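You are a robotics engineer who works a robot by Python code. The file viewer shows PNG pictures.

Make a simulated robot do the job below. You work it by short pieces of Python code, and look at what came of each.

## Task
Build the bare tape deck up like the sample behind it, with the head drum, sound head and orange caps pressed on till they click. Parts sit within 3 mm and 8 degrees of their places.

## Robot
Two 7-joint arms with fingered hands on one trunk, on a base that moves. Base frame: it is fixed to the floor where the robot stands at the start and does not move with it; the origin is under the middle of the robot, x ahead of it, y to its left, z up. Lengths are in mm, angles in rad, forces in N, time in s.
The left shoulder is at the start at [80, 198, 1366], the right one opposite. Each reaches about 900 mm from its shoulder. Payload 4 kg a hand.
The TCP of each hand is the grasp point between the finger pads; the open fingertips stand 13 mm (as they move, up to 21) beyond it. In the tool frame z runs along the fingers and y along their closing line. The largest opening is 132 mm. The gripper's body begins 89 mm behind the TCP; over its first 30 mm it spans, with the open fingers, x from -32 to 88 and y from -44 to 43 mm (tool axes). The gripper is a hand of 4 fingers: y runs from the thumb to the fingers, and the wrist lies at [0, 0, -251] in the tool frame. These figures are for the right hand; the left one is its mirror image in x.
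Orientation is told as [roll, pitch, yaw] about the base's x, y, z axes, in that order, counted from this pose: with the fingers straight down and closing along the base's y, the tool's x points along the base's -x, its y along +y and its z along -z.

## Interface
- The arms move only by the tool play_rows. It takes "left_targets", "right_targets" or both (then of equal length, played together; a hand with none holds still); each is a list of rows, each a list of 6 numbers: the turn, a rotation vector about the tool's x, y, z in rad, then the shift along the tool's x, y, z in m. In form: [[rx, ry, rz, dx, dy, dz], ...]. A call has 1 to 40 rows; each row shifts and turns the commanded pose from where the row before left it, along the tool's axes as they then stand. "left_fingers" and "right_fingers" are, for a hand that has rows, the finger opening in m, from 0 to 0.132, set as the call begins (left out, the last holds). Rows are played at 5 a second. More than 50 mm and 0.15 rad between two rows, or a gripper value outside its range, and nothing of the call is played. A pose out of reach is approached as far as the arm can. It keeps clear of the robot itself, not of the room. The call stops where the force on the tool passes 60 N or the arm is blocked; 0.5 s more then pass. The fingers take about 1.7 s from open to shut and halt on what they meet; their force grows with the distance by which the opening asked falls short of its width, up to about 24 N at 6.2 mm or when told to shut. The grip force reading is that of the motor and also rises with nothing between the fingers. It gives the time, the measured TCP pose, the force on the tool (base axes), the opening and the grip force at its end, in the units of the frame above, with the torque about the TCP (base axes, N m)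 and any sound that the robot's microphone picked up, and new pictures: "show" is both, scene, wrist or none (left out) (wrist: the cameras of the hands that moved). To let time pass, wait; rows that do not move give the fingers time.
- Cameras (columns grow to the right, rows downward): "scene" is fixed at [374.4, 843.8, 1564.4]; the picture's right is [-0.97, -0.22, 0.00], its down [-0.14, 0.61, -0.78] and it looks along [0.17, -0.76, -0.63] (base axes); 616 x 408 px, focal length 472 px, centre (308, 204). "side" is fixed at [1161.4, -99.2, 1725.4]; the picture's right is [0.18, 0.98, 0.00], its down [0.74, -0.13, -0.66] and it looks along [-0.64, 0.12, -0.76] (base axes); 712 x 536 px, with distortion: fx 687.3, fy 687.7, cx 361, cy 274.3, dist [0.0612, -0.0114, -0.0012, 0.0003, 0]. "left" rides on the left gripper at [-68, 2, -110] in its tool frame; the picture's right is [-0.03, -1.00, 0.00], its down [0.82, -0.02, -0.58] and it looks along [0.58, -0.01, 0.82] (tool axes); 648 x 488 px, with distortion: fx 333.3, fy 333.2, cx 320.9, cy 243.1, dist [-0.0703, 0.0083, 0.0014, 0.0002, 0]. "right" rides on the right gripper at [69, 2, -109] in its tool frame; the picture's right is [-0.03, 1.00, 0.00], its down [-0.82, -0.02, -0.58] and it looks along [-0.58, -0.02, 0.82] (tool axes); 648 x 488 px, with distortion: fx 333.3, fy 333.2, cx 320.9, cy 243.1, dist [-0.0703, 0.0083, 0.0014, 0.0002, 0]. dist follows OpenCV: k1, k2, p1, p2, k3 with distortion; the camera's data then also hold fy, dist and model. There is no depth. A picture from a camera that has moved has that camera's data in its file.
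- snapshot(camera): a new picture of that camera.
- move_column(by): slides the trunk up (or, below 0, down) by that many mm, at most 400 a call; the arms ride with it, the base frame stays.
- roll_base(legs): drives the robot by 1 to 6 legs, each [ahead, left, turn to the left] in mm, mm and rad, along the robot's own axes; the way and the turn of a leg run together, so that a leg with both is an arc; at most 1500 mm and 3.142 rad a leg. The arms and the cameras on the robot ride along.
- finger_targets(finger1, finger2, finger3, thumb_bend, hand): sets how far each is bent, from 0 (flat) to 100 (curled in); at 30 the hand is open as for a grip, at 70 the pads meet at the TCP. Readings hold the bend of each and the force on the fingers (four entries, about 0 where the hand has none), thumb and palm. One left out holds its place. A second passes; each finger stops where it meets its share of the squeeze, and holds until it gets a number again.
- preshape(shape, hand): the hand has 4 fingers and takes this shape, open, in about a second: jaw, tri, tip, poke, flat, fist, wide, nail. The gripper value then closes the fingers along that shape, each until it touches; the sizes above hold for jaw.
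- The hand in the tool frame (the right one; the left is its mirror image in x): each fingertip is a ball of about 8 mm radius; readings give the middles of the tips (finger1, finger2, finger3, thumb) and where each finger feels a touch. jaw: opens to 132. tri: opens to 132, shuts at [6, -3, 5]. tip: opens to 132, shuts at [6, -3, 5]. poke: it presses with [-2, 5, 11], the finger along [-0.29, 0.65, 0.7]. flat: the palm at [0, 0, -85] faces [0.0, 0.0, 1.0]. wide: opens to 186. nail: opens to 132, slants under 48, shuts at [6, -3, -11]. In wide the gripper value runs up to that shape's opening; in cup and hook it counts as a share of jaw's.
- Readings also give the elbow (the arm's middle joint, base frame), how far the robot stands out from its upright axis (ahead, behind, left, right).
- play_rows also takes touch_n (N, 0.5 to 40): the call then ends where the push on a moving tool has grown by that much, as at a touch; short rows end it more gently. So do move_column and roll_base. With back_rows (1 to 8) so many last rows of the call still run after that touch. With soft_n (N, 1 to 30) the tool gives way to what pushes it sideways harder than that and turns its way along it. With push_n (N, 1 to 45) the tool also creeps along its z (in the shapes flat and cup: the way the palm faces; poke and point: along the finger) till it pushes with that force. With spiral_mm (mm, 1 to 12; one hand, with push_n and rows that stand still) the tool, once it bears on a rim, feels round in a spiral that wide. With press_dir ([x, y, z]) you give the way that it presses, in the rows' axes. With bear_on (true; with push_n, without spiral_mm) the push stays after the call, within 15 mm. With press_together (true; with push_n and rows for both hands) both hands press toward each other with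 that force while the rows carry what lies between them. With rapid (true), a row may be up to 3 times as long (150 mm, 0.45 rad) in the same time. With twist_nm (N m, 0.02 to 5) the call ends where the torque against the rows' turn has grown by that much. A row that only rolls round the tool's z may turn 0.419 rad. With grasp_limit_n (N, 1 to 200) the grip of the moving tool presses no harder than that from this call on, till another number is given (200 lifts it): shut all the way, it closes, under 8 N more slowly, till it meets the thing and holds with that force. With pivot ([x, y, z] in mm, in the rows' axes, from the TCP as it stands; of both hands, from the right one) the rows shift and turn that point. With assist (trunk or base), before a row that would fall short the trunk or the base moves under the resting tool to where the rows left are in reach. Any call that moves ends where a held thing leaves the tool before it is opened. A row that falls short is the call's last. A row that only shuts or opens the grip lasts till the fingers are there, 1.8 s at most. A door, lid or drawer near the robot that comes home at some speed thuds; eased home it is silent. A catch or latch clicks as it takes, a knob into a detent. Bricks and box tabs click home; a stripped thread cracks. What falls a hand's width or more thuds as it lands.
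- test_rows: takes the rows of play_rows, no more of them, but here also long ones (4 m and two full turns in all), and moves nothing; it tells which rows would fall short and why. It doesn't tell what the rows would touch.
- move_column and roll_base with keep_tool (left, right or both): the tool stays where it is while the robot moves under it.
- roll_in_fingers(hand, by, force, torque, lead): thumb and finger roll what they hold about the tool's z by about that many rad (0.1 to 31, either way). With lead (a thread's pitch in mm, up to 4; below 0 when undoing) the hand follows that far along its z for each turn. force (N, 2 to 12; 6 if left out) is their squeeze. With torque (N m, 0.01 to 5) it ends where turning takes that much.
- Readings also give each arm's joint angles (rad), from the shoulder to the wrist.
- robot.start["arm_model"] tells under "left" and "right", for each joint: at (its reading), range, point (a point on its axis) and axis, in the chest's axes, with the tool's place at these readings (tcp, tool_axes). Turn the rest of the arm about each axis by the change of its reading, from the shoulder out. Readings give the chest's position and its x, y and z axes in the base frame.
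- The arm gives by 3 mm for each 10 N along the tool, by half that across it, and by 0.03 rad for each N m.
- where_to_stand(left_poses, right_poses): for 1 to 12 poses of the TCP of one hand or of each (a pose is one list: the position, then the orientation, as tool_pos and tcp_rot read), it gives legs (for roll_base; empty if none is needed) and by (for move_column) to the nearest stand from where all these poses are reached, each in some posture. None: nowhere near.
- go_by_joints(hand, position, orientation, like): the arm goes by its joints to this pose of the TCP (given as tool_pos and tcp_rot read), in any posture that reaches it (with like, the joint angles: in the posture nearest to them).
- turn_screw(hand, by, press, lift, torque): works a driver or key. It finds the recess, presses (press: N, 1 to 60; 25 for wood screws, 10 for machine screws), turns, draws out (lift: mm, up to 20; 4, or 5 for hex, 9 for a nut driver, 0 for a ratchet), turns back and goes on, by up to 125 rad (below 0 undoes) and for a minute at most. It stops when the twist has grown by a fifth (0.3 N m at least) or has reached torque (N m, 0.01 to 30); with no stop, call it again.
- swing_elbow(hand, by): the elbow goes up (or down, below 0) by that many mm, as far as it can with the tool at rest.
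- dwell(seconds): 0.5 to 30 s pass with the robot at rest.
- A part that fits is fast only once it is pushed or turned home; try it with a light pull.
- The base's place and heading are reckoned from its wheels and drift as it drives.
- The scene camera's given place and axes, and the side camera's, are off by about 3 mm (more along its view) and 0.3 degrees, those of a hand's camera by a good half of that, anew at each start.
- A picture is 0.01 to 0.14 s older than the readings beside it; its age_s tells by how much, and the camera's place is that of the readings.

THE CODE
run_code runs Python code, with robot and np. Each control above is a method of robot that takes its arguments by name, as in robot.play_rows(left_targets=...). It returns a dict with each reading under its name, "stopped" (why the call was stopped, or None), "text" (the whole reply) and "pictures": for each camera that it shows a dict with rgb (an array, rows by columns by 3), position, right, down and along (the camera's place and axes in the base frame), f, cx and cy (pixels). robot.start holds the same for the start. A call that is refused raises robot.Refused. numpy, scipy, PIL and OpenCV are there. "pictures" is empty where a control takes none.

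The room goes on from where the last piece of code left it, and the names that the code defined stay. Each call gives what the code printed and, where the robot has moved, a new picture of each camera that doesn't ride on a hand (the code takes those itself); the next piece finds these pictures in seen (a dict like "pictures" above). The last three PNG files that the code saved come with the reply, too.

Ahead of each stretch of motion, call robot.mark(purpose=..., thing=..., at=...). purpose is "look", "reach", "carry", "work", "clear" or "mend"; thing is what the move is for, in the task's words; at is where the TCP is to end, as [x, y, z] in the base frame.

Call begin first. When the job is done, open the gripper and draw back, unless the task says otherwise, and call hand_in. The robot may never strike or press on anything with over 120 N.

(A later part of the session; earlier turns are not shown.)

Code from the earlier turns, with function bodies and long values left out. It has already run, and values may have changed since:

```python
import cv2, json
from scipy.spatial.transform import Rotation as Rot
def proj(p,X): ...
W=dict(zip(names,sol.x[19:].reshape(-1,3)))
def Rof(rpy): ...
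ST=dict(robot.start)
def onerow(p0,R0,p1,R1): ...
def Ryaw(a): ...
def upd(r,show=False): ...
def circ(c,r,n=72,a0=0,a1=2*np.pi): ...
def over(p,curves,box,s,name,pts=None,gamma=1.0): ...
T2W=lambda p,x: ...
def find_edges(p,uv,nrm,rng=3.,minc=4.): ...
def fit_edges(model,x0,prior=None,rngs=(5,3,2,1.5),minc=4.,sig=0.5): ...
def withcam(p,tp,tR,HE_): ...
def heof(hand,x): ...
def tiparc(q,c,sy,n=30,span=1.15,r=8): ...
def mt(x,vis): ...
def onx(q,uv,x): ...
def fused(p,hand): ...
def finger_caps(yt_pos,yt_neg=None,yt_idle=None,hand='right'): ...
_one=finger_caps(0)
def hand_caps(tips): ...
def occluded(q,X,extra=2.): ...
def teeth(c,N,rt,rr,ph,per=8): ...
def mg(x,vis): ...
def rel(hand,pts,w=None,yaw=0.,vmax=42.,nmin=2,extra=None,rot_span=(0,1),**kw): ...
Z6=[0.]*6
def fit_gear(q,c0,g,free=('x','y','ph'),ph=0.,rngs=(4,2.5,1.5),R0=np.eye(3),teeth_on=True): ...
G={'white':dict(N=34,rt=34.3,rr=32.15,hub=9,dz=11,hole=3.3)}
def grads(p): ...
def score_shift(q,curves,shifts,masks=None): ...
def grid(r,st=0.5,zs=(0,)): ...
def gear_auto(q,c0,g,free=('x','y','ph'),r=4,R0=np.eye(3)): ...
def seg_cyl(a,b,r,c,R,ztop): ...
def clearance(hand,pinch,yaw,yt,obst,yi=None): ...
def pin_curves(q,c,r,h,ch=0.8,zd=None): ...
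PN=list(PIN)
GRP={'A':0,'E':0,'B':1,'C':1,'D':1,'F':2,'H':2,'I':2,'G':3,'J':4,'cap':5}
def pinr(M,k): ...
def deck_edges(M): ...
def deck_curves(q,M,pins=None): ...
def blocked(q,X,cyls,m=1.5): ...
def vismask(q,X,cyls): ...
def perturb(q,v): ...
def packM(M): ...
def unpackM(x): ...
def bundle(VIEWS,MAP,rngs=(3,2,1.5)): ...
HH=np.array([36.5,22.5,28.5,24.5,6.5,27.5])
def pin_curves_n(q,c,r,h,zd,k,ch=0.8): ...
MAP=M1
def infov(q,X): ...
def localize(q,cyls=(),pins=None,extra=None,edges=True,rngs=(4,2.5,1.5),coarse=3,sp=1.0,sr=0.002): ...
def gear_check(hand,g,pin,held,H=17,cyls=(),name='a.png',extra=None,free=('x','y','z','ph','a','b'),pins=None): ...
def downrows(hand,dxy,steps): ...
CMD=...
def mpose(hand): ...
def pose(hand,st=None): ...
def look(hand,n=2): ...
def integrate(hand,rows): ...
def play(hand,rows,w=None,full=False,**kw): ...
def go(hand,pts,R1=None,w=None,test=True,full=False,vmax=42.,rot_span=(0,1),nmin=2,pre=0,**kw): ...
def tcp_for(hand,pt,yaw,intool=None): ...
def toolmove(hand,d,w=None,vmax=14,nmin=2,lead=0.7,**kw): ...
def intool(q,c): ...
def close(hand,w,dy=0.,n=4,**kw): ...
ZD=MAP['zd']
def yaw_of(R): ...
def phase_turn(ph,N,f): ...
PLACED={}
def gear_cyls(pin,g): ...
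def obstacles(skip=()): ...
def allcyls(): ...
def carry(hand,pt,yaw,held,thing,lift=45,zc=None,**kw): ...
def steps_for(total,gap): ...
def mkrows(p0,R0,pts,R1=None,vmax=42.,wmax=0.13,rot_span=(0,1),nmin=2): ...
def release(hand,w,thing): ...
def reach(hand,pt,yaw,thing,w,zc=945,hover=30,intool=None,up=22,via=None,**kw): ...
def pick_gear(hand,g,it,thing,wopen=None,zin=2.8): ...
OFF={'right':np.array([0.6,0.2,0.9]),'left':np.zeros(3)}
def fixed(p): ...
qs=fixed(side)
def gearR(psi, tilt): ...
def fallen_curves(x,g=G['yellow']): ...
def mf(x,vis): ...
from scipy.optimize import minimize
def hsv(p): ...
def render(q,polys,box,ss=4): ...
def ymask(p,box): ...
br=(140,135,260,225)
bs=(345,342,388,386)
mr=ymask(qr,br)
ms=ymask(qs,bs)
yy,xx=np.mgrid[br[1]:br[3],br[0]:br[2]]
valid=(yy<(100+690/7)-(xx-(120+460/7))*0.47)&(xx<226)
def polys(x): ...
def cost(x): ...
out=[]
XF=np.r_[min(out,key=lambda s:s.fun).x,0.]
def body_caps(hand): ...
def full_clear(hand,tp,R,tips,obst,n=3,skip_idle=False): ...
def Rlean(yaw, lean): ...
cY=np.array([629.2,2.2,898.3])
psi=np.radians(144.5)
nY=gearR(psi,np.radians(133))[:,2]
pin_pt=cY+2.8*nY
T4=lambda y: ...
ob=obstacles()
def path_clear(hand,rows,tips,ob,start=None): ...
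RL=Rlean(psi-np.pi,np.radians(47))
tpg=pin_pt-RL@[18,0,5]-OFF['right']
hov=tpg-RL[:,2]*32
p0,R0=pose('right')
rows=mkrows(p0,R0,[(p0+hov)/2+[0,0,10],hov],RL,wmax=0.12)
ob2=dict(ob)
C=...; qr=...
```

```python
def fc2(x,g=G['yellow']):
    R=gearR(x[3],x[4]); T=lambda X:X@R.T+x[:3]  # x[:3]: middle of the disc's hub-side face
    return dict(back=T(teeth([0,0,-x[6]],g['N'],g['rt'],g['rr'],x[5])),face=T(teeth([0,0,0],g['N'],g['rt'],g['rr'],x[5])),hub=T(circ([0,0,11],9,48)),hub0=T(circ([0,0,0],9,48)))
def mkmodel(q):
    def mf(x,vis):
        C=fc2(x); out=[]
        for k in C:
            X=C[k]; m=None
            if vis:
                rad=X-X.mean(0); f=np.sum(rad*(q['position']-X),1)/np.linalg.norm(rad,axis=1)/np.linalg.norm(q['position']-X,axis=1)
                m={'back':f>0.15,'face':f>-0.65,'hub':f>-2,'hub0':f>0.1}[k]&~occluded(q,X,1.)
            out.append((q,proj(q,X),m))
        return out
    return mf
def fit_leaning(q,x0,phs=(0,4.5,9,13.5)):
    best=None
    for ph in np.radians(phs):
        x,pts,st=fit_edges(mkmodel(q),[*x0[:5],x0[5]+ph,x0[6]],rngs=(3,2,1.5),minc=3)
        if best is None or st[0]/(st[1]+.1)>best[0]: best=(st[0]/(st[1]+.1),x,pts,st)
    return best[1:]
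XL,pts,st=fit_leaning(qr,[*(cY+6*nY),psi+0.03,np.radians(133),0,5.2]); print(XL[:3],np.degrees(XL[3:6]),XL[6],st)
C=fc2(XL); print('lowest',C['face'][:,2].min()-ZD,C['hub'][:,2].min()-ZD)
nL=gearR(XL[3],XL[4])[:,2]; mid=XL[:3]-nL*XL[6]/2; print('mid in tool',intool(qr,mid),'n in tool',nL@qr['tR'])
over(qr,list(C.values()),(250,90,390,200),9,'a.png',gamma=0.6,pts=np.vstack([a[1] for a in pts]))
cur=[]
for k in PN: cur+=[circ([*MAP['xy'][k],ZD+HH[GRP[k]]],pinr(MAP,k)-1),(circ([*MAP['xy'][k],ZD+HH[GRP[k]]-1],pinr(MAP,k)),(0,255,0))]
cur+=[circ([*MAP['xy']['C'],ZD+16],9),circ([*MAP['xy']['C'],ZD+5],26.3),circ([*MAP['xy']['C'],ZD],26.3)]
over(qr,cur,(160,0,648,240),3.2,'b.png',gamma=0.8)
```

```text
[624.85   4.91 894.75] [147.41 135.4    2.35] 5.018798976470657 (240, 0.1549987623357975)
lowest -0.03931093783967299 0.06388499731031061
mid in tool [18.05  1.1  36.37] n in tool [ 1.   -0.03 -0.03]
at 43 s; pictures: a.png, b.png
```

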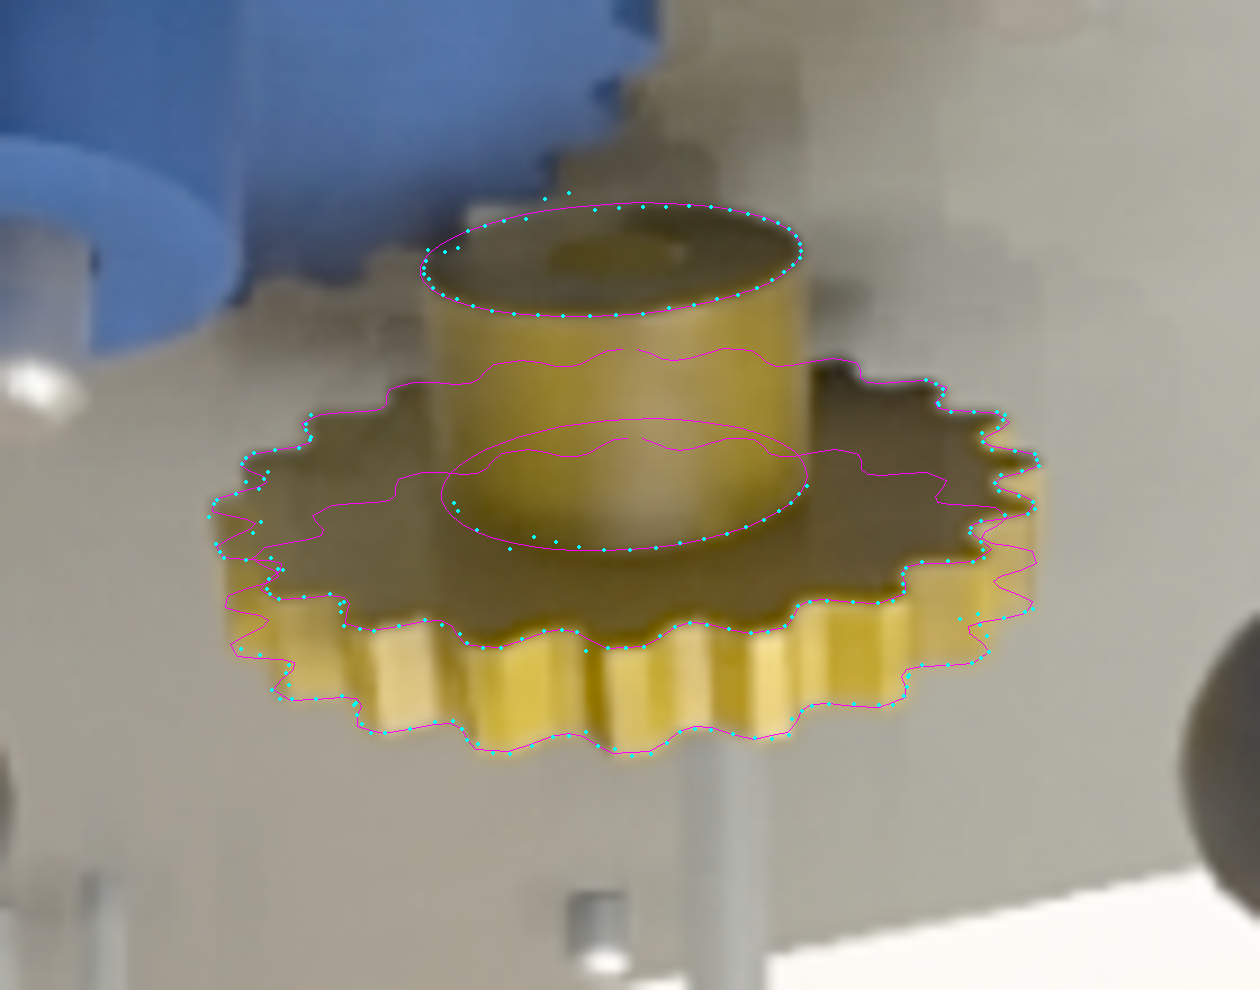

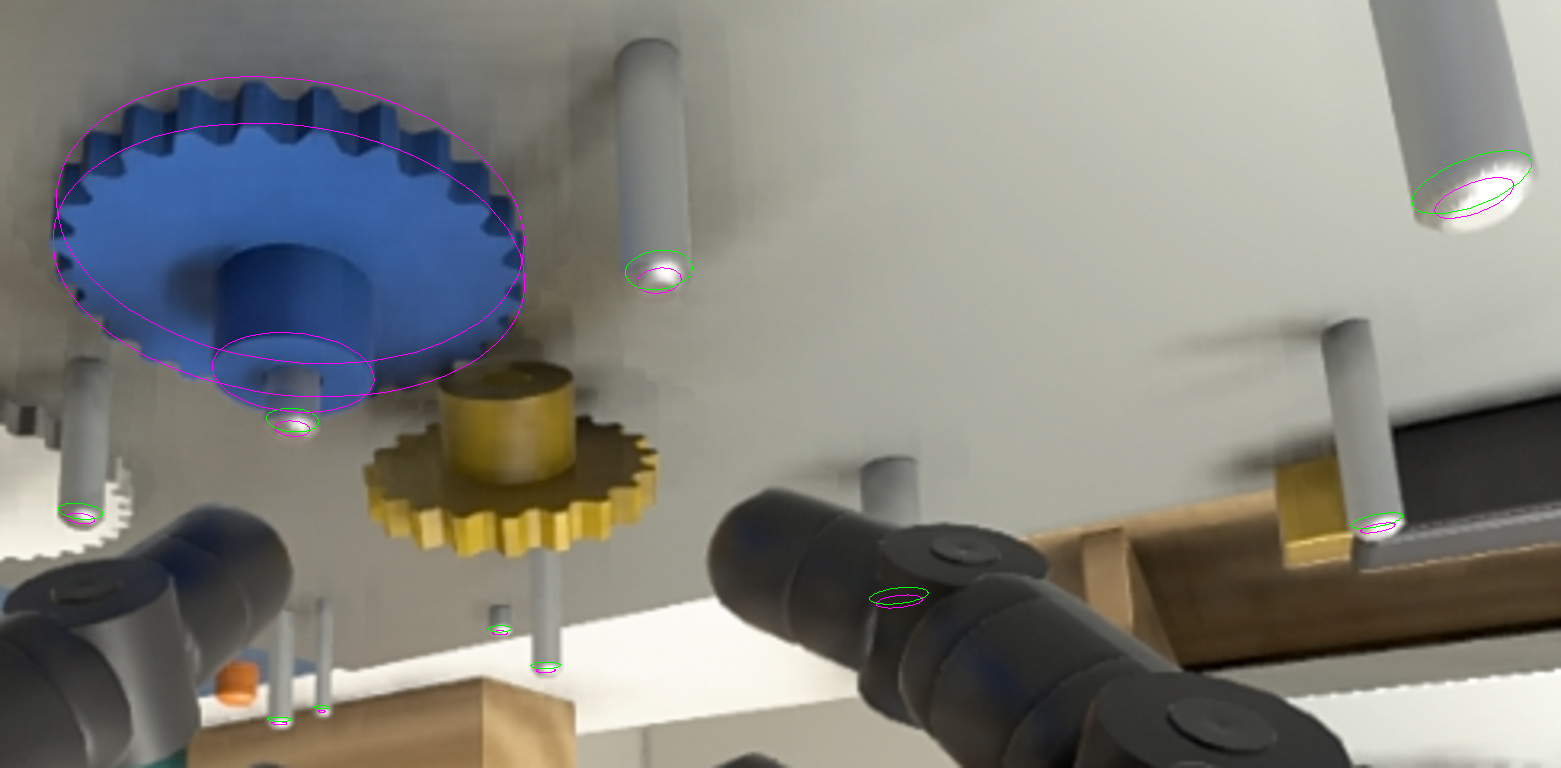

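```python
HH[:]=[37.2,23.2,29.2,25.2,7,28]; MAP['h']=HH
PLACED['gA']=[(MAP['xy']['A'],34.3,ZD,ZD+5),(MAP['xy']['A'],9,ZD+5,ZD+16)]; PLACED['gC']=[(MAP['xy']['C'],26.3,ZD,ZD+5),(MAP['xy']['C'],9,ZD+5,ZD+16)]
def gear_cyls(pin,g): c=MAP['xy'][pin]; return [(c,g['rt'],ZD,ZD+5),(c,9,ZD+5,ZD+16)]
p0,R0=pose('right'); R1_=R0@Rot.from_rotvec([0,0,-0.03]).as_matrix()
tgt=p0+R0@np.array([18.05,1.1,36.37])-R1_@[18,0,5]
robot.mark(purpose='mend',thing='yellow gear',at=list(tgt))
go('right',[tgt],R1_,vmax=11)
pr=look('right',3); qr2=fused(pr,'right')
qr2=localize(qr2,allcyls()+[(cY[:2],22,ZD,ZD+33)])
XL2,pts,st=fit_leaning(qr2,XL,phs=(0,)); print(XL2[:3],np.degrees(XL2[3:6]),XL2[6],st)
nL=gearR(XL2[3],XL2[4])[:,2]; mid=XL2[:3]-nL*2.5; print('mid in tool',intool(qr2,mid),'n in tool',nL@qr2['tR'],ST['right_fingertips'])
over(qr2,list(fc2(XL2).values()),(190,90,450,270),5.5,'a.png',gamma=0.6)
```

```text
right pos [634.3, -1.6, 913.0] rot [-0.034, -0.819, -0.575] F [-0.2, -0.4, -0.2] w 47.9 gf 0.0 stopped: None
  >> right joints allow a turn about the tool's z of: [0.698, -5.585]
  cmd [634.49  -0.19 912.45] reading-cmd [-0.19 -1.41  0.55]
loc [ 0.88  1.47 -0.38] [-0.57  0.15  0.59] (119, 0.24348106651705148)
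[625.08   4.86 894.59] [147.39 135.3    2.34] 4.957436602980911 (232, 0.16566726907439155)
mid in tool [18.64 -1.45  4.34] n in tool [ 1.   -0.01 -0.03] [[17.9, 32.1, 5.5], [-17.8, 31.7, 4.0], [-18.1, -31.4, 5.7], [17.9, -32.0, 4.6]]
at 45 s; pictures: scene, side, a.png
```

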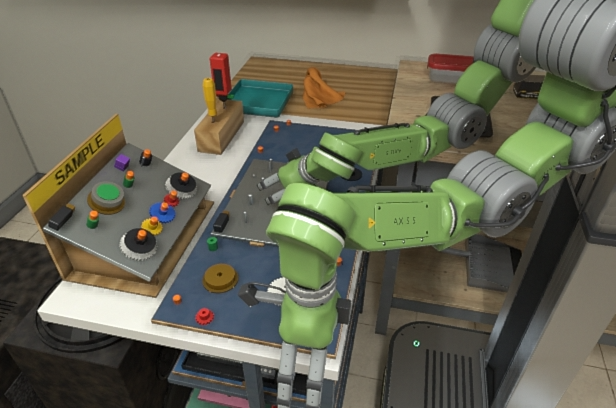

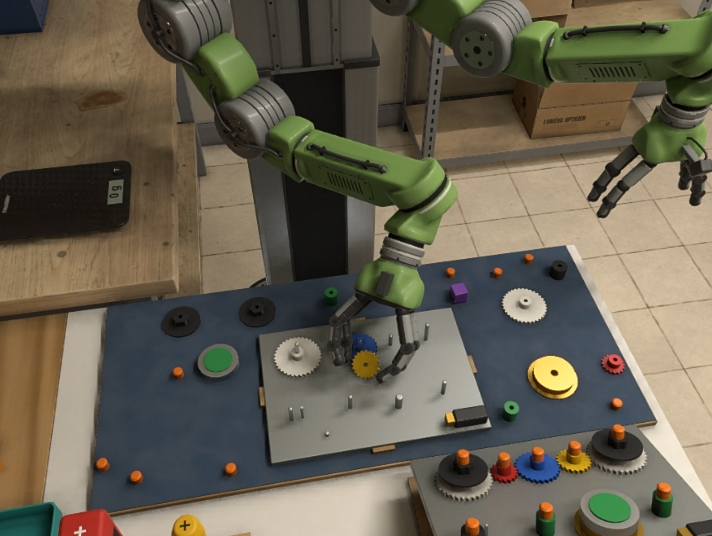

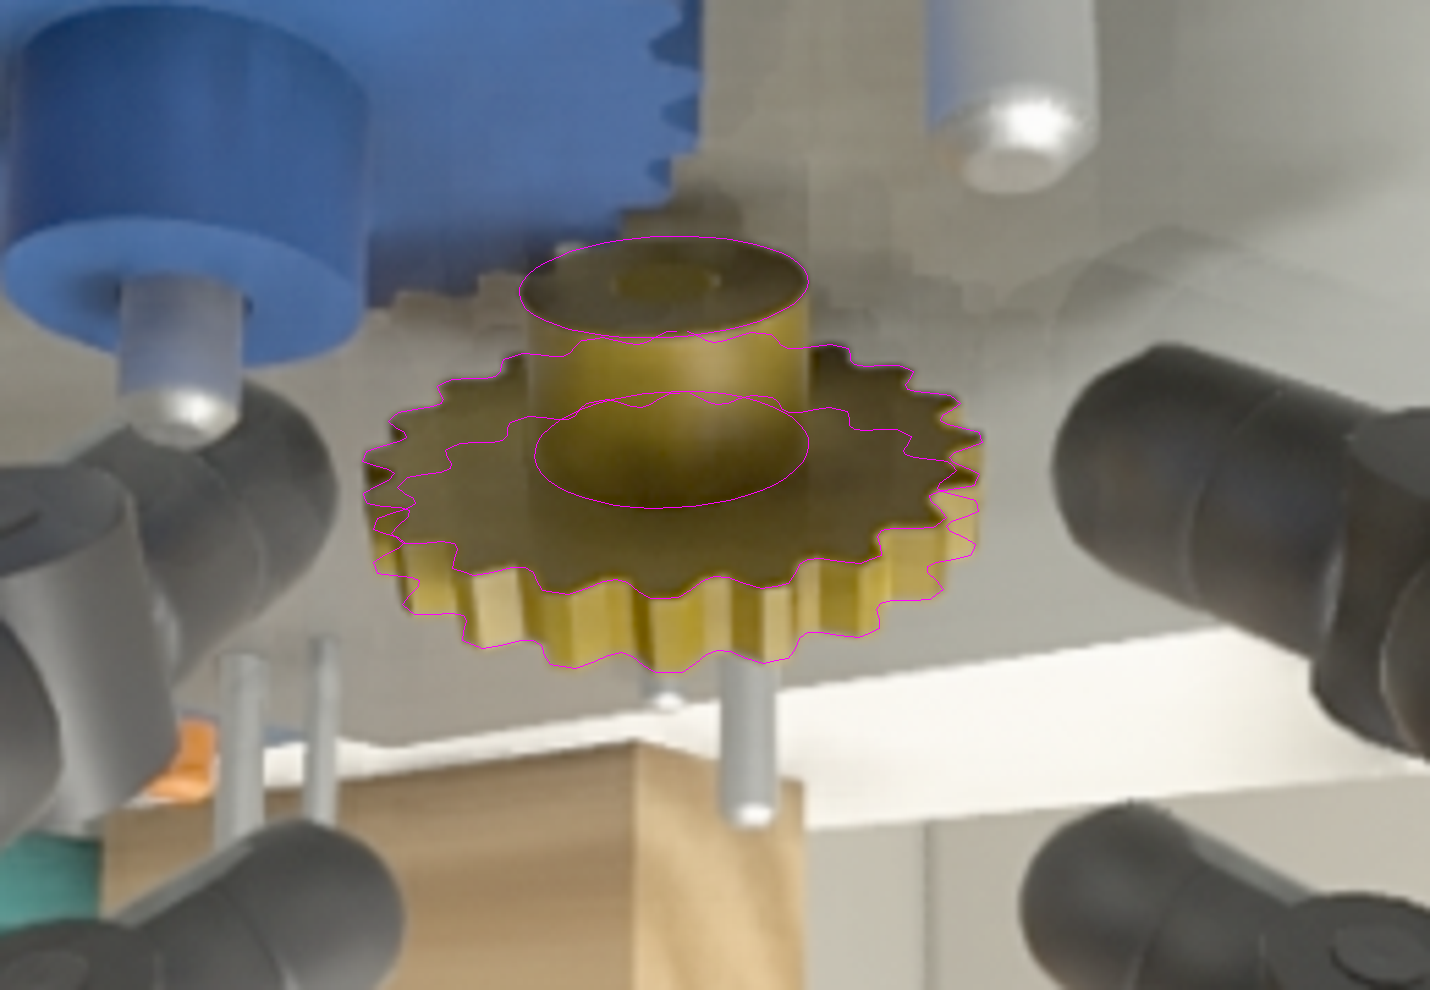

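```python
play('right',[[0,0,0,0.0005,-0.0012,-0.0003],Z6],w=44,grasp_limit_n=12)
r=upd(robot.finger_targets(finger1=70,finger2=100,finger3=100,thumb_bend=70,hand='right'))
print('\n'.join(l for l in r['text'].split('\n') if not l.startswith('left')))
pr=look('right',2); qr2=fused(pr,'right')
d0=T2W(qr2,[18,0,4.6])+nL*2.5
XL3,pts,st=fit_leaning(qr2,np.r_[d0,XL2[3:]],phs=(0,9)); print(XL3[:3],np.degrees(XL3[3:6]),XL3[6],st)
nL=gearR(XL3[3],XL3[4])[:,2]; mid=XL3[:3]-nL*2.5; print('mid in tool',intool(qr2,mid),'n in tool',nL@qr2['tR'])
over(qr2,list(fc2(XL3).values()),(120,60,520,440),3,'a.png',gamma=0.6)
```

```text
right pos [633.4, -1.5, 914.3] rot [-0.034, -0.819, -0.575] F [0.3, -0.1, -0.7] w 42.1 gf 0.1 stopped: None
  >> right joints allow a turn about the tool's z of: [0.698, -5.585]
  cmd [633.35  -0.87 912.32] reading-cmd [ 0.05 -0.63  1.98]
time_s: 46.8
right_tool_pos: [633.3, -1.6, 914.8]
right_tcp_rot: [-0.031, -0.82, -0.577]
right_contact_force: [-0.3, -0.1, 1.8]
right_mean force: [-0.1, -0.17, 0.44]
right_ft_torque: [-0.03, -0.02, 0.02]
right_width: 35.0
right_grasp_force: 3.6
right_shape: fingers
right_bend: [54.0, 72.0, 72.0, 67.0]
right_finger forces: [3.7, 0.1, 0.0, 0.1, 4.5, 0.1]
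right_fingertips: [[18.0, 33.4, 8.7], [-17.5, 6.9, -2.1], [-18.7, -6.9, -2.3], [19.0, -17.2, 7.4]]
right_touch: [[17.8, 27.1, 8.4], -, -, [18.7, -11.8, 7.2]]
right_joint angles: [-0.766, 0.084, 0.429, 1.227, 1.738, 1.883, 2.264]
right_elbow: [261.3, -108.3, 1068.5]
trunk travel left (down, up): [-777.0, 63.0]
robot x, y, heading: [86.7, -0.1, -0.006]
stands out: [577.0, 275.0, 559.0, 292.0]
chest position: [91.2, 2.2, 1368.3]
chest axes: [[1.0, -0.0005, -0.0014], [0.0005, 1.0, -0.0012], [0.0014, 0.0012, 1.0]]
[627.97   2.26 895.42] [147.46 131.1    1.51] 5.120835950792739 (88, 0.3916699509039703)
mid in tool [16.48  0.39  8.69] n in tool [ 0.99 -0.01 -0.1 ]
at 47 s; pictures: scene, side, a.png
```

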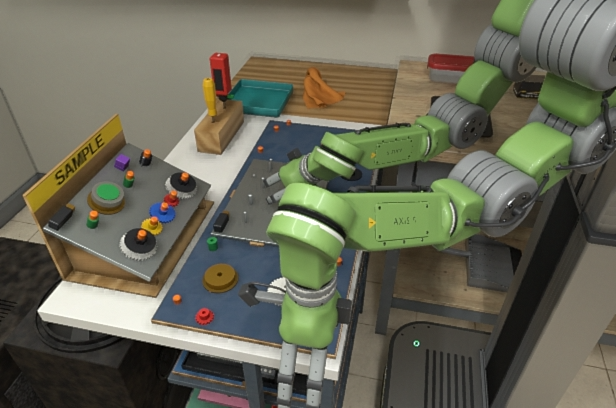

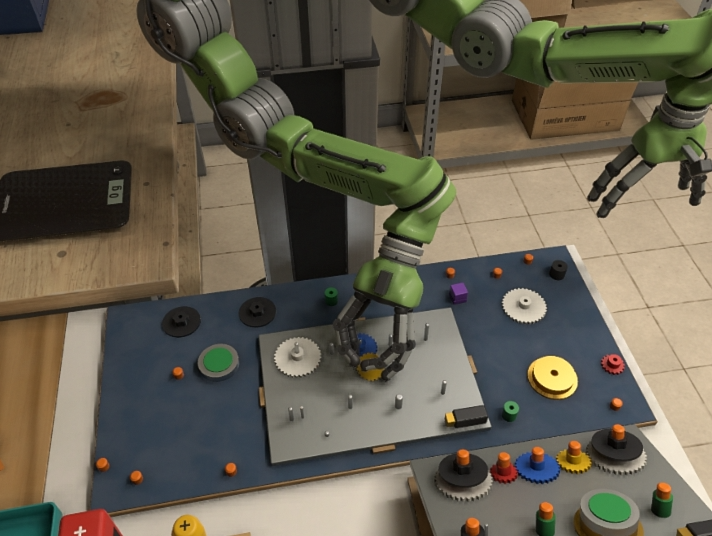

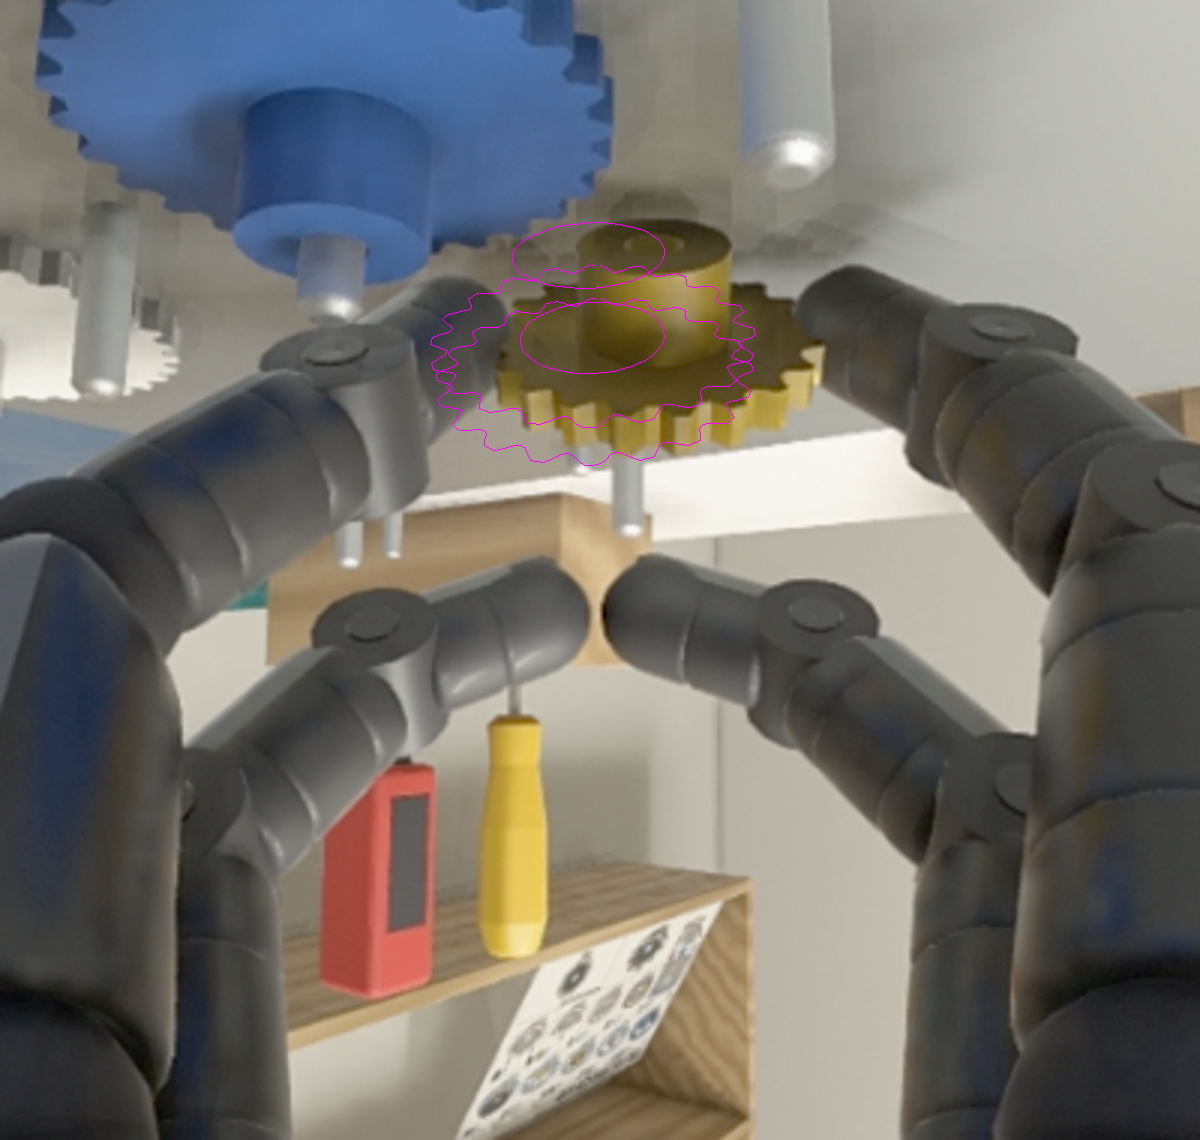

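```python
pr=look('right',3); qr2=localize(fused(pr,'right'),allcyls()+[(cY[:2]+[4,6],25,ZD,ZD+33)])
best=None
for dz in (3,6):
  for dx in (17.5,19):
    d0=T2W(qr2,[dx,7.7,dz])+gearR(XL2[3],XL2[4])[:,2]*2.5
    X_,pts,st=fit_leaning(qr2,np.r_[d0,XL2[3]+0.03,XL2[4:]],phs=(0,6,12))
    if best is None or st[0]/(st[1]+.1)>best[0]: best=(st[0]/(st[1]+.1),X_,st)
_,XL3,st=best; print(XL3[:3],np.degrees(XL3[3:6]),XL3[6],st)
nL=gearR(XL3[3],XL3[4])[:,2]; mid=XL3[:3]-nL*2.5; print('mid in tool',intool(qr2,mid),'n in tool',nL@qr2['tR'],'lowest',fc2(XL3)['face'][:,2].min()-ZD, qr2['tp']-pose('right')[0])
over(qr2,list(fc2(XL3).values()),(220,100,460,260),6,'a.png',gamma=0.6)
```

```text
loc [ 0.21  0.41 -1.26] [-1.89  1.46 -1.31] (110, 0.2692460814173938)
[630.14  10.47 894.66] [147.3  134.09   8.3 ] 4.958964378513042 (209, 0.1608373638545393)
mid in tool [17.88  7.94  6.07] n in tool [ 1.   -0.01 -0.05] lowest -0.37627104089949626 [ 0.45 -0.25  1.47]
at 47 s; pictures: a.png
```

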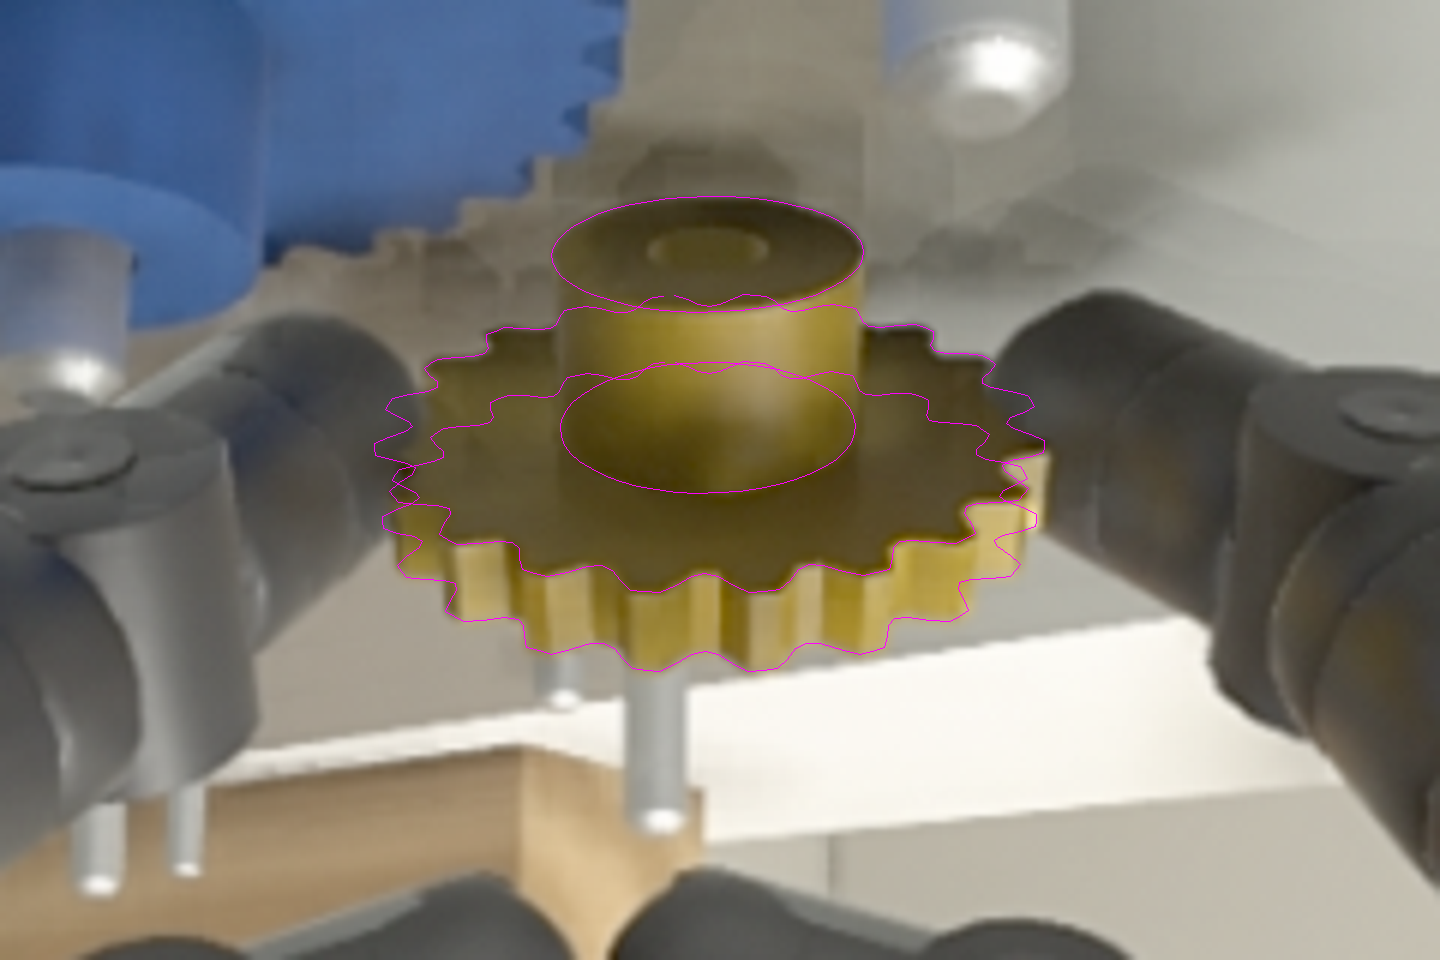

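```python
Mi=np.array([17.9,7.9,6.1]); p0,R0=pose('right'); OFFc=qr2['tp']-p0
M0=p0+R0@Mi; yw=np.radians(-33); hh=np.array([np.cos(yw),np.sin(yw),0])
Mc=np.array([633.2,15.6,ZD+19.5])-OFFc
Rf=Rlean(yw,-np.radians(22)); rv=Rot.from_matrix(R0.T@Rf).as_rotvec()
fr=[0,0.02,0.1,0.2,0.305,0.41,0.515,0.62,0.725,0.83,0.92,0.98,1,1]
zz=[0,3.5,6.5,8,8.5,8.5,8.5,8.5,8.3,7.8,6.8,5.5,4.3,Mc[2]-M0[2]+0.3]
PS=[]
for f,z in zip(fr,zz):
    R=R0@Rot.from_rotvec(rv*f).as_matrix(); M=M0+(Mc-M0)*f*[1,1,0]+[0,0,z]; PS.append((M-R@Mi,R))
rows=[onerow(*PS[i],*PS[i+1]) for i in range(len(PS)-1)]
tips=[[18,33.4,8],[18,-17.2,8],[-18,7,-2],[-18,-7,-2]]
print(Mc[2]-M0[2],np.linalg.norm(rv),max(np.linalg.norm(r[:3]) for r in rows),path_clear('right',rows,tips,obstacles()))
# the laying down that follows
def Mof(t): return (20.3*np.cos(t)-2.5*np.sin(t))*hh+np.array([0,0,20.3*np.sin(t)+2.5*np.cos(t)])
PS2=[]
for f in np.linspace(0,1,8):
    t=np.radians(65-30*f); R=Rlean(yw,-np.radians(22)*(1-f)); M=Mc+Mof(t)-Mof(np.radians(65)); PS2.append((M-R@Mi,R))
rows2=[onerow(*PS2[i],*PS2[i+1]) for i in range(7)]
print(path_clear('right',rows2,tips,obstacles(),start=PS2[0]))
tx=robot.test_rows(right_targets=[[float(x) for x in r] for r in rows+rows2])['text']; print(tx[:300])
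if tx.startswith('every') and path_clear('right',rows,tips,obstacles())[0][0]>1.5:
    robot.mark(purpose='mend',thing='yellow gear',at=list(PS[-1][0]))
    play('right',rows,full=True)
    pr=look('right',2); qr2=fused(pr,'right')
    over(qr2,[],(120,60,520,440),3,'a.png',gamma=0.7)
```

```text
3.6696377506455065 1.2041689721674325 0.1264377420775804 [(-2.6, 'deck level', 12), (-2.4, 'deck level', 12), (-2.3, 'deck level', 11)]
[(-2.2, 'deck level', 0), (-1.6, 'deck level', 0), (-0.9, 'deck level', 1)]
every row is in reach
right fingertips at the last pose, as now bent (base frame): [[654.0, 31.0, 892.0], [670.0, -10.0, 903.0], [662.0, -22.0, 903.0], [626.0, -10.0, 894.0]]
at 47 s; pictures: scene, side
```

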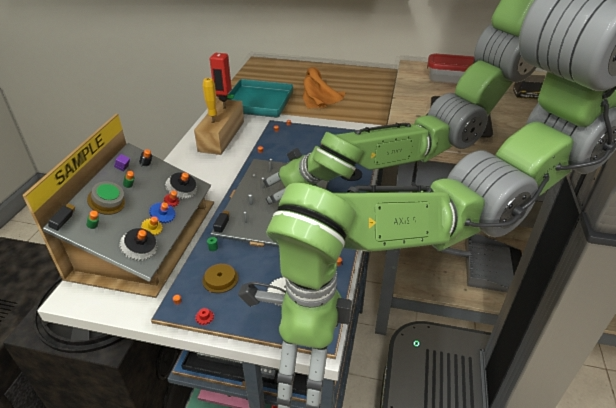

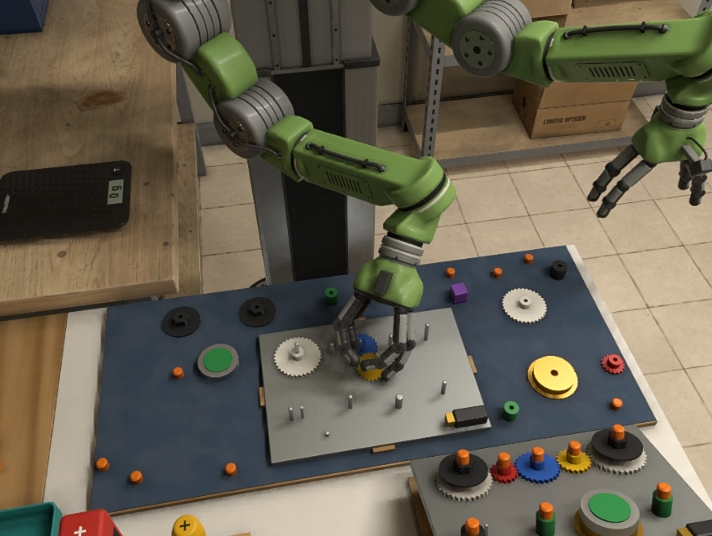

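```python
def hand_caps(tips):
    out=[]
    for t in tips:
        J=_one(max(abs(t[1]),5.)).copy(); J[0,1]=t[2]; J[1,1]+=0.3*(t[2]-5)
        J=np.c_[np.full(4,18*np.sign(t[0])),J[:,0]*np.sign(t[1]),J[:,1]]
        out+=[(J[0],J[1],8.5),(J[1],J[2],10.),(J[2],J[3],11.)]
    return out
pc=path_clear('right',rows,tips,obstacles(),start=(p0+OFFc,R0)); print(pc, path_clear('right',rows2,tips,obstacles(),start=(PS2[0][0]+OFFc,PS2[0][1])))
if pc[0][0]>1.5:
    robot.mark(purpose='mend',thing='yellow gear',at=list(PS[-1][0]))
    play('right',rows,full=True)
    pr=look('right',2); qr2=fused(pr,'right')
    over(qr2,[],(120,60,520,440),3,'a.png',gamma=0.7)
```

```text
[(5.0, 'gC0', 0), (5.4, 'deck level', 12), (5.5, 'deck level', 12)] [(3.3, 'deck level', 6), (3.9, 'deck level', 6), (4.4, 'deck level', 5)]
time_s: 49.9
right_tool_pos: [644.3, -2.1, 899.6]
right_tcp_rot: [-0.006, 0.382, -0.578]
right_contact_force: [0.9, 0.4, -0.6]
right_ft_torque: [-0.02, -0.04, 0.01]
right_width: 34.9
right_grasp_force: 4.4
right_shape: fingers
right_bend: [54.0, 73.0, 73.0, 67.0]
right_finger forces: [4.2, 0.0, 0.0, 0.0, 4.3, 0.1]
right_fingertips: [[18.1, 32.2, 9.0], [-18.3, 6.1, -1.3], [-18.7, -6.9, -2.3], [19.0, -17.2, 7.4]]
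right_touch: [[17.9, 26.6, 8.0], -, -, [19.1, -11.3, 7.1]]
right_joint angles: [-0.257, 0.7, 0.244, 0.625, 2.581, 2.307, 1.593]
right_elbow: [428.4, -132.9, 1167.9]
right joints allow a turn about the tool's z of: [1.396, -4.712]
trunk travel left (down, up): [-777.0, 63.0]
robot x, y, heading: [86.7, -0.1, -0.006]
stands out: [697.0, 275.0, 559.0, 279.0]
chest position: [93.0, 2.1, 1367.6]
chest axes: [[1.0, -0.0005, -0.0024], [0.0005, 1.0, -0.0011], [0.0024, 0.0011, 1.0]]
  cmd [644.28  -1.06 897.82] reading-cmd [ 0.02 -1.04  1.78]
at 50 s; pictures: scene, side, a.png
```

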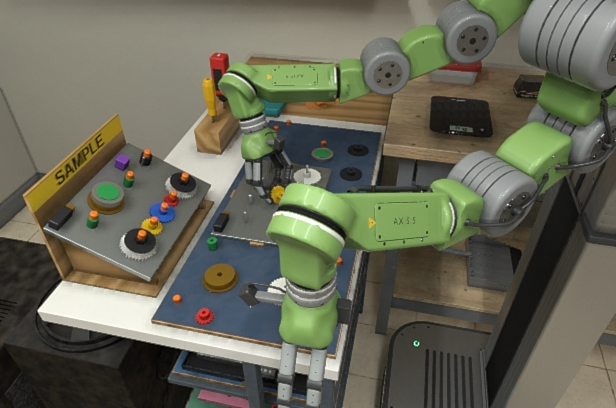

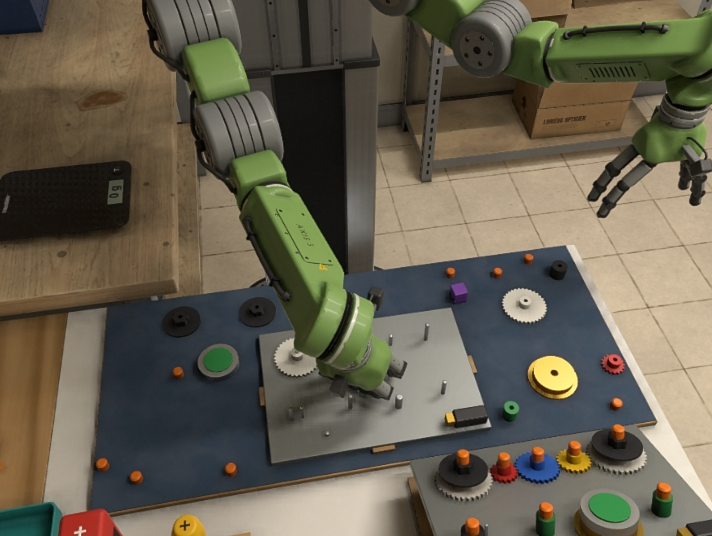

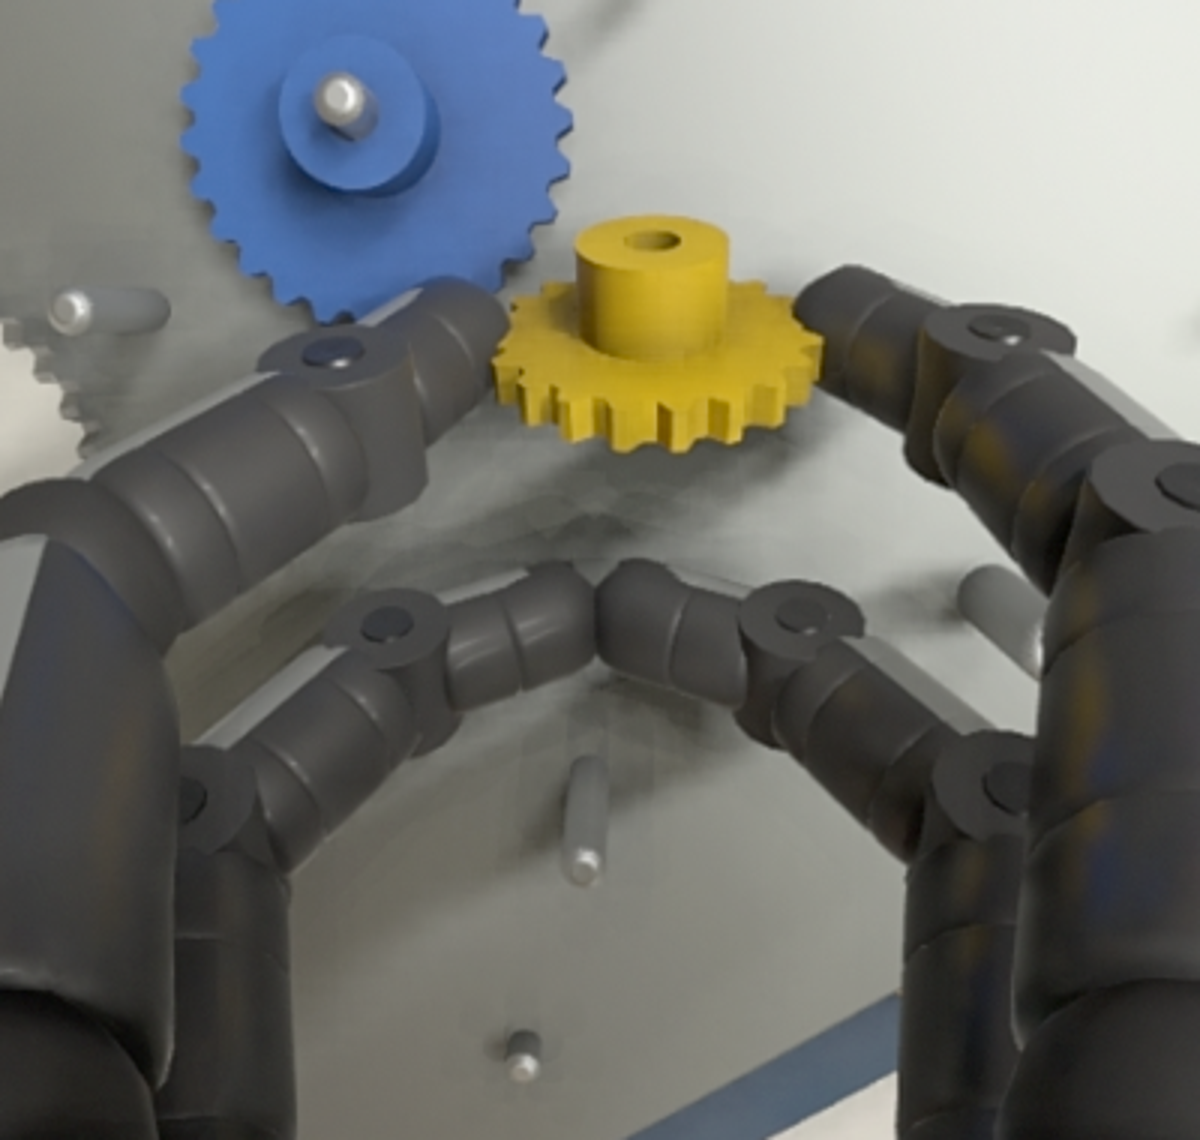

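```python
PS2=[pose('right')]
for f in np.linspace(0,1,8)[1:]:
    t=np.radians(65-31*f**0.8); R=Rlean(yw,-np.radians(22)*(1-f**1.7)); M=Mc+Mof(t)-Mof(np.radians(65))+[0,0,-0.4]; PS2.append((M-R@Mi,R))
rows2=[onerow(*PS2[i],*PS2[i+1]) for i in range(7)]
print(path_clear('right',rows2,tips,obstacles(),start=(PS2[0][0]+OFFc,PS2[0][1])))
robot.mark(purpose='mend',thing='yellow gear',at=list(PS2[-1][0]))
play('right',rows2,full=True)
pr=look('right',2); qr2=fused(pr,'right')
over(qr2,[],(120,60,520,440),3,'a.png',gamma=0.7)
```

```text
[(2.7, 'deck level', 6), (3.1, 'deck level', 6), (3.6, 'deck level', 5)]
time_s: 51.9
right_tool_pos: [651.6, -7.0, 901.0]
right_tcp_rot: [0.0, -0.003, -0.578]
right_contact_force: [0.7, 0.7, 1.0]
right_ft_torque: [0.03, 0.01, -0.02]
right_width: 27.5
right_grasp_force: 3.3
right_shape: fingers
right_bend: [56.0, 73.0, 73.0, 68.0]
right_finger forces: [2.7, 0.0, 0.1, 0.0, 2.6, 0.0]
right_fingertips: [[18.1, 30.5, 8.5], [-18.0, 5.3, -2.5], [-18.1, -5.8, -3.5], [19.3, -13.6, 6.2]]
right_touch: [[17.8, 27.2, 9.4], -, -, [18.2, -9.9, 5.5]]
right_joint angles: [-0.377, 0.379, 0.436, 0.974, 2.344, 2.234, 1.726]
right_elbow: [364.7, -120.0, 1122.5]
right joints allow a turn about the tool's z of: [1.222, -4.887]
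trunk travel left (down, up): [-777.0, 63.0]
robot x, y, heading: [86.7, -0.1, -0.006]
stands out: [616.0, 275.0, 559.0, 284.0]
chest position: [92.8, 2.1, 1367.6]
chest axes: [[1.0, -0.0005, -0.0022], [0.0005, 1.0, -0.0012], [0.0022, 0.0012, 1.0]]
  cmd [651.11  -5.49 898.24] reading-cmd [ 0.49 -1.51  2.76]
at 52 s; pictures: scene, side, a.png
```

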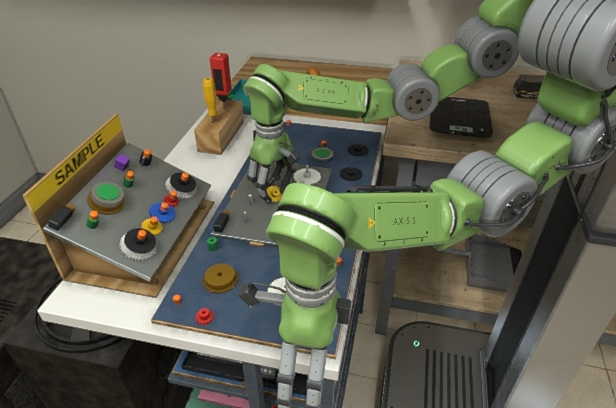

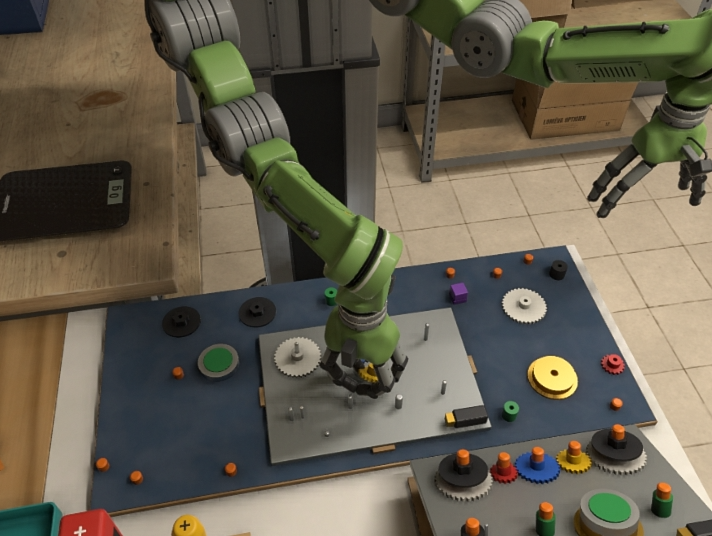

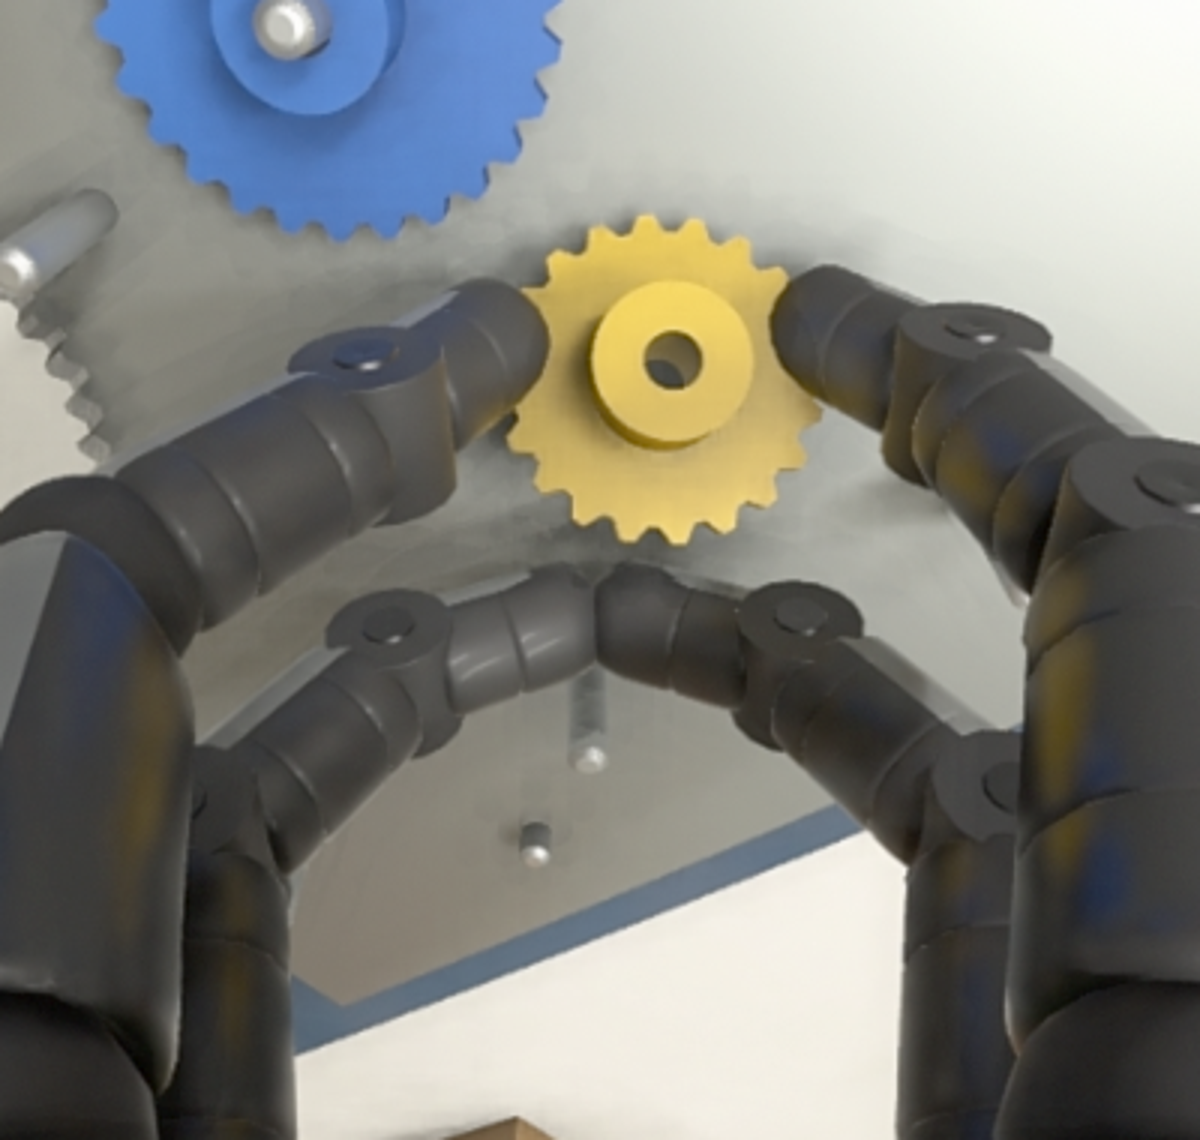

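```python
play('right',[Z6,Z6],w=54,grasp_limit_n=200,full=True)
pr=look('right',2); qr2=localize(fused(pr,'right'),allcyls()+[((645,8),24,ZD,ZD+16)])
v,cs,pts,st=gear_auto(qr2,[645,8,ZD+16],G['yellow'],free=('x','y','z','ph'),r=8)
it=intool(qr2,v); print(v,st,'in tool',it,qr2['tp']-pose('right')[0])
over(qr2,cs,(120,60,520,440),3,'a.png',gamma=0.7)
```

```text
time_s: 53.5
right_tool_pos: [651.4, -7.0, 901.1]
right_tcp_rot: [0.0, -0.001, -0.578]
right_contact_force: [-0.7, 0.5, -0.6]
right_mean force: [0.09, 0.07, -0.12]
right_ft_torque: [-0.02, 0.03, 0.0]
right_width: 54.4
right_grasp_force: 0.1
right_shape: tip
right_bend: [53.0, 53.0, 53.0, 54.0]
right_finger forces: [0.1, 0.0, 0.1, 0.1, 0.0, 0.1]
right_fingertips: [[18.6, 35.9, 6.1], [-17.8, 35.5, 4.6], [-18.7, -34.9, 5.3], [19.2, -35.5, 5.3]]
right_joint angles: [-0.377, 0.379, 0.436, 0.974, 2.344, 2.234, 1.726]
right_elbow: [364.7, -120.0, 1122.5]
right joints allow a turn about the tool's z of: [1.222, -4.887]
trunk travel left (down, up): [-777.0, 63.0]
robot x, y, heading: [86.7, -0.1, -0.006]
stands out: [622.0, 275.0, 559.0, 284.0]
chest position: [92.7, 2.1, 1367.6]
chest axes: [[1.0, -0.0005, -0.0022], [0.0005, 1.0, -0.0012], [0.0022, 0.0012, 1.0]]
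  cmd [651.11  -5.49 898.24] reading-cmd [ 0.29 -1.51  2.86]
loc [ 0.22  0.67 -1.28] [ 1.43 -0.39  1.19] (177, 0.23250339939511516)
[644.45   7.37 897.24   0.07   0.     0.  ] (250, 0.13620845600755427) in tool [13.19  7.81  2.79] [ 0.14 -0.88  1.79]
at 54 s; pictures: scene, side, a.png
```

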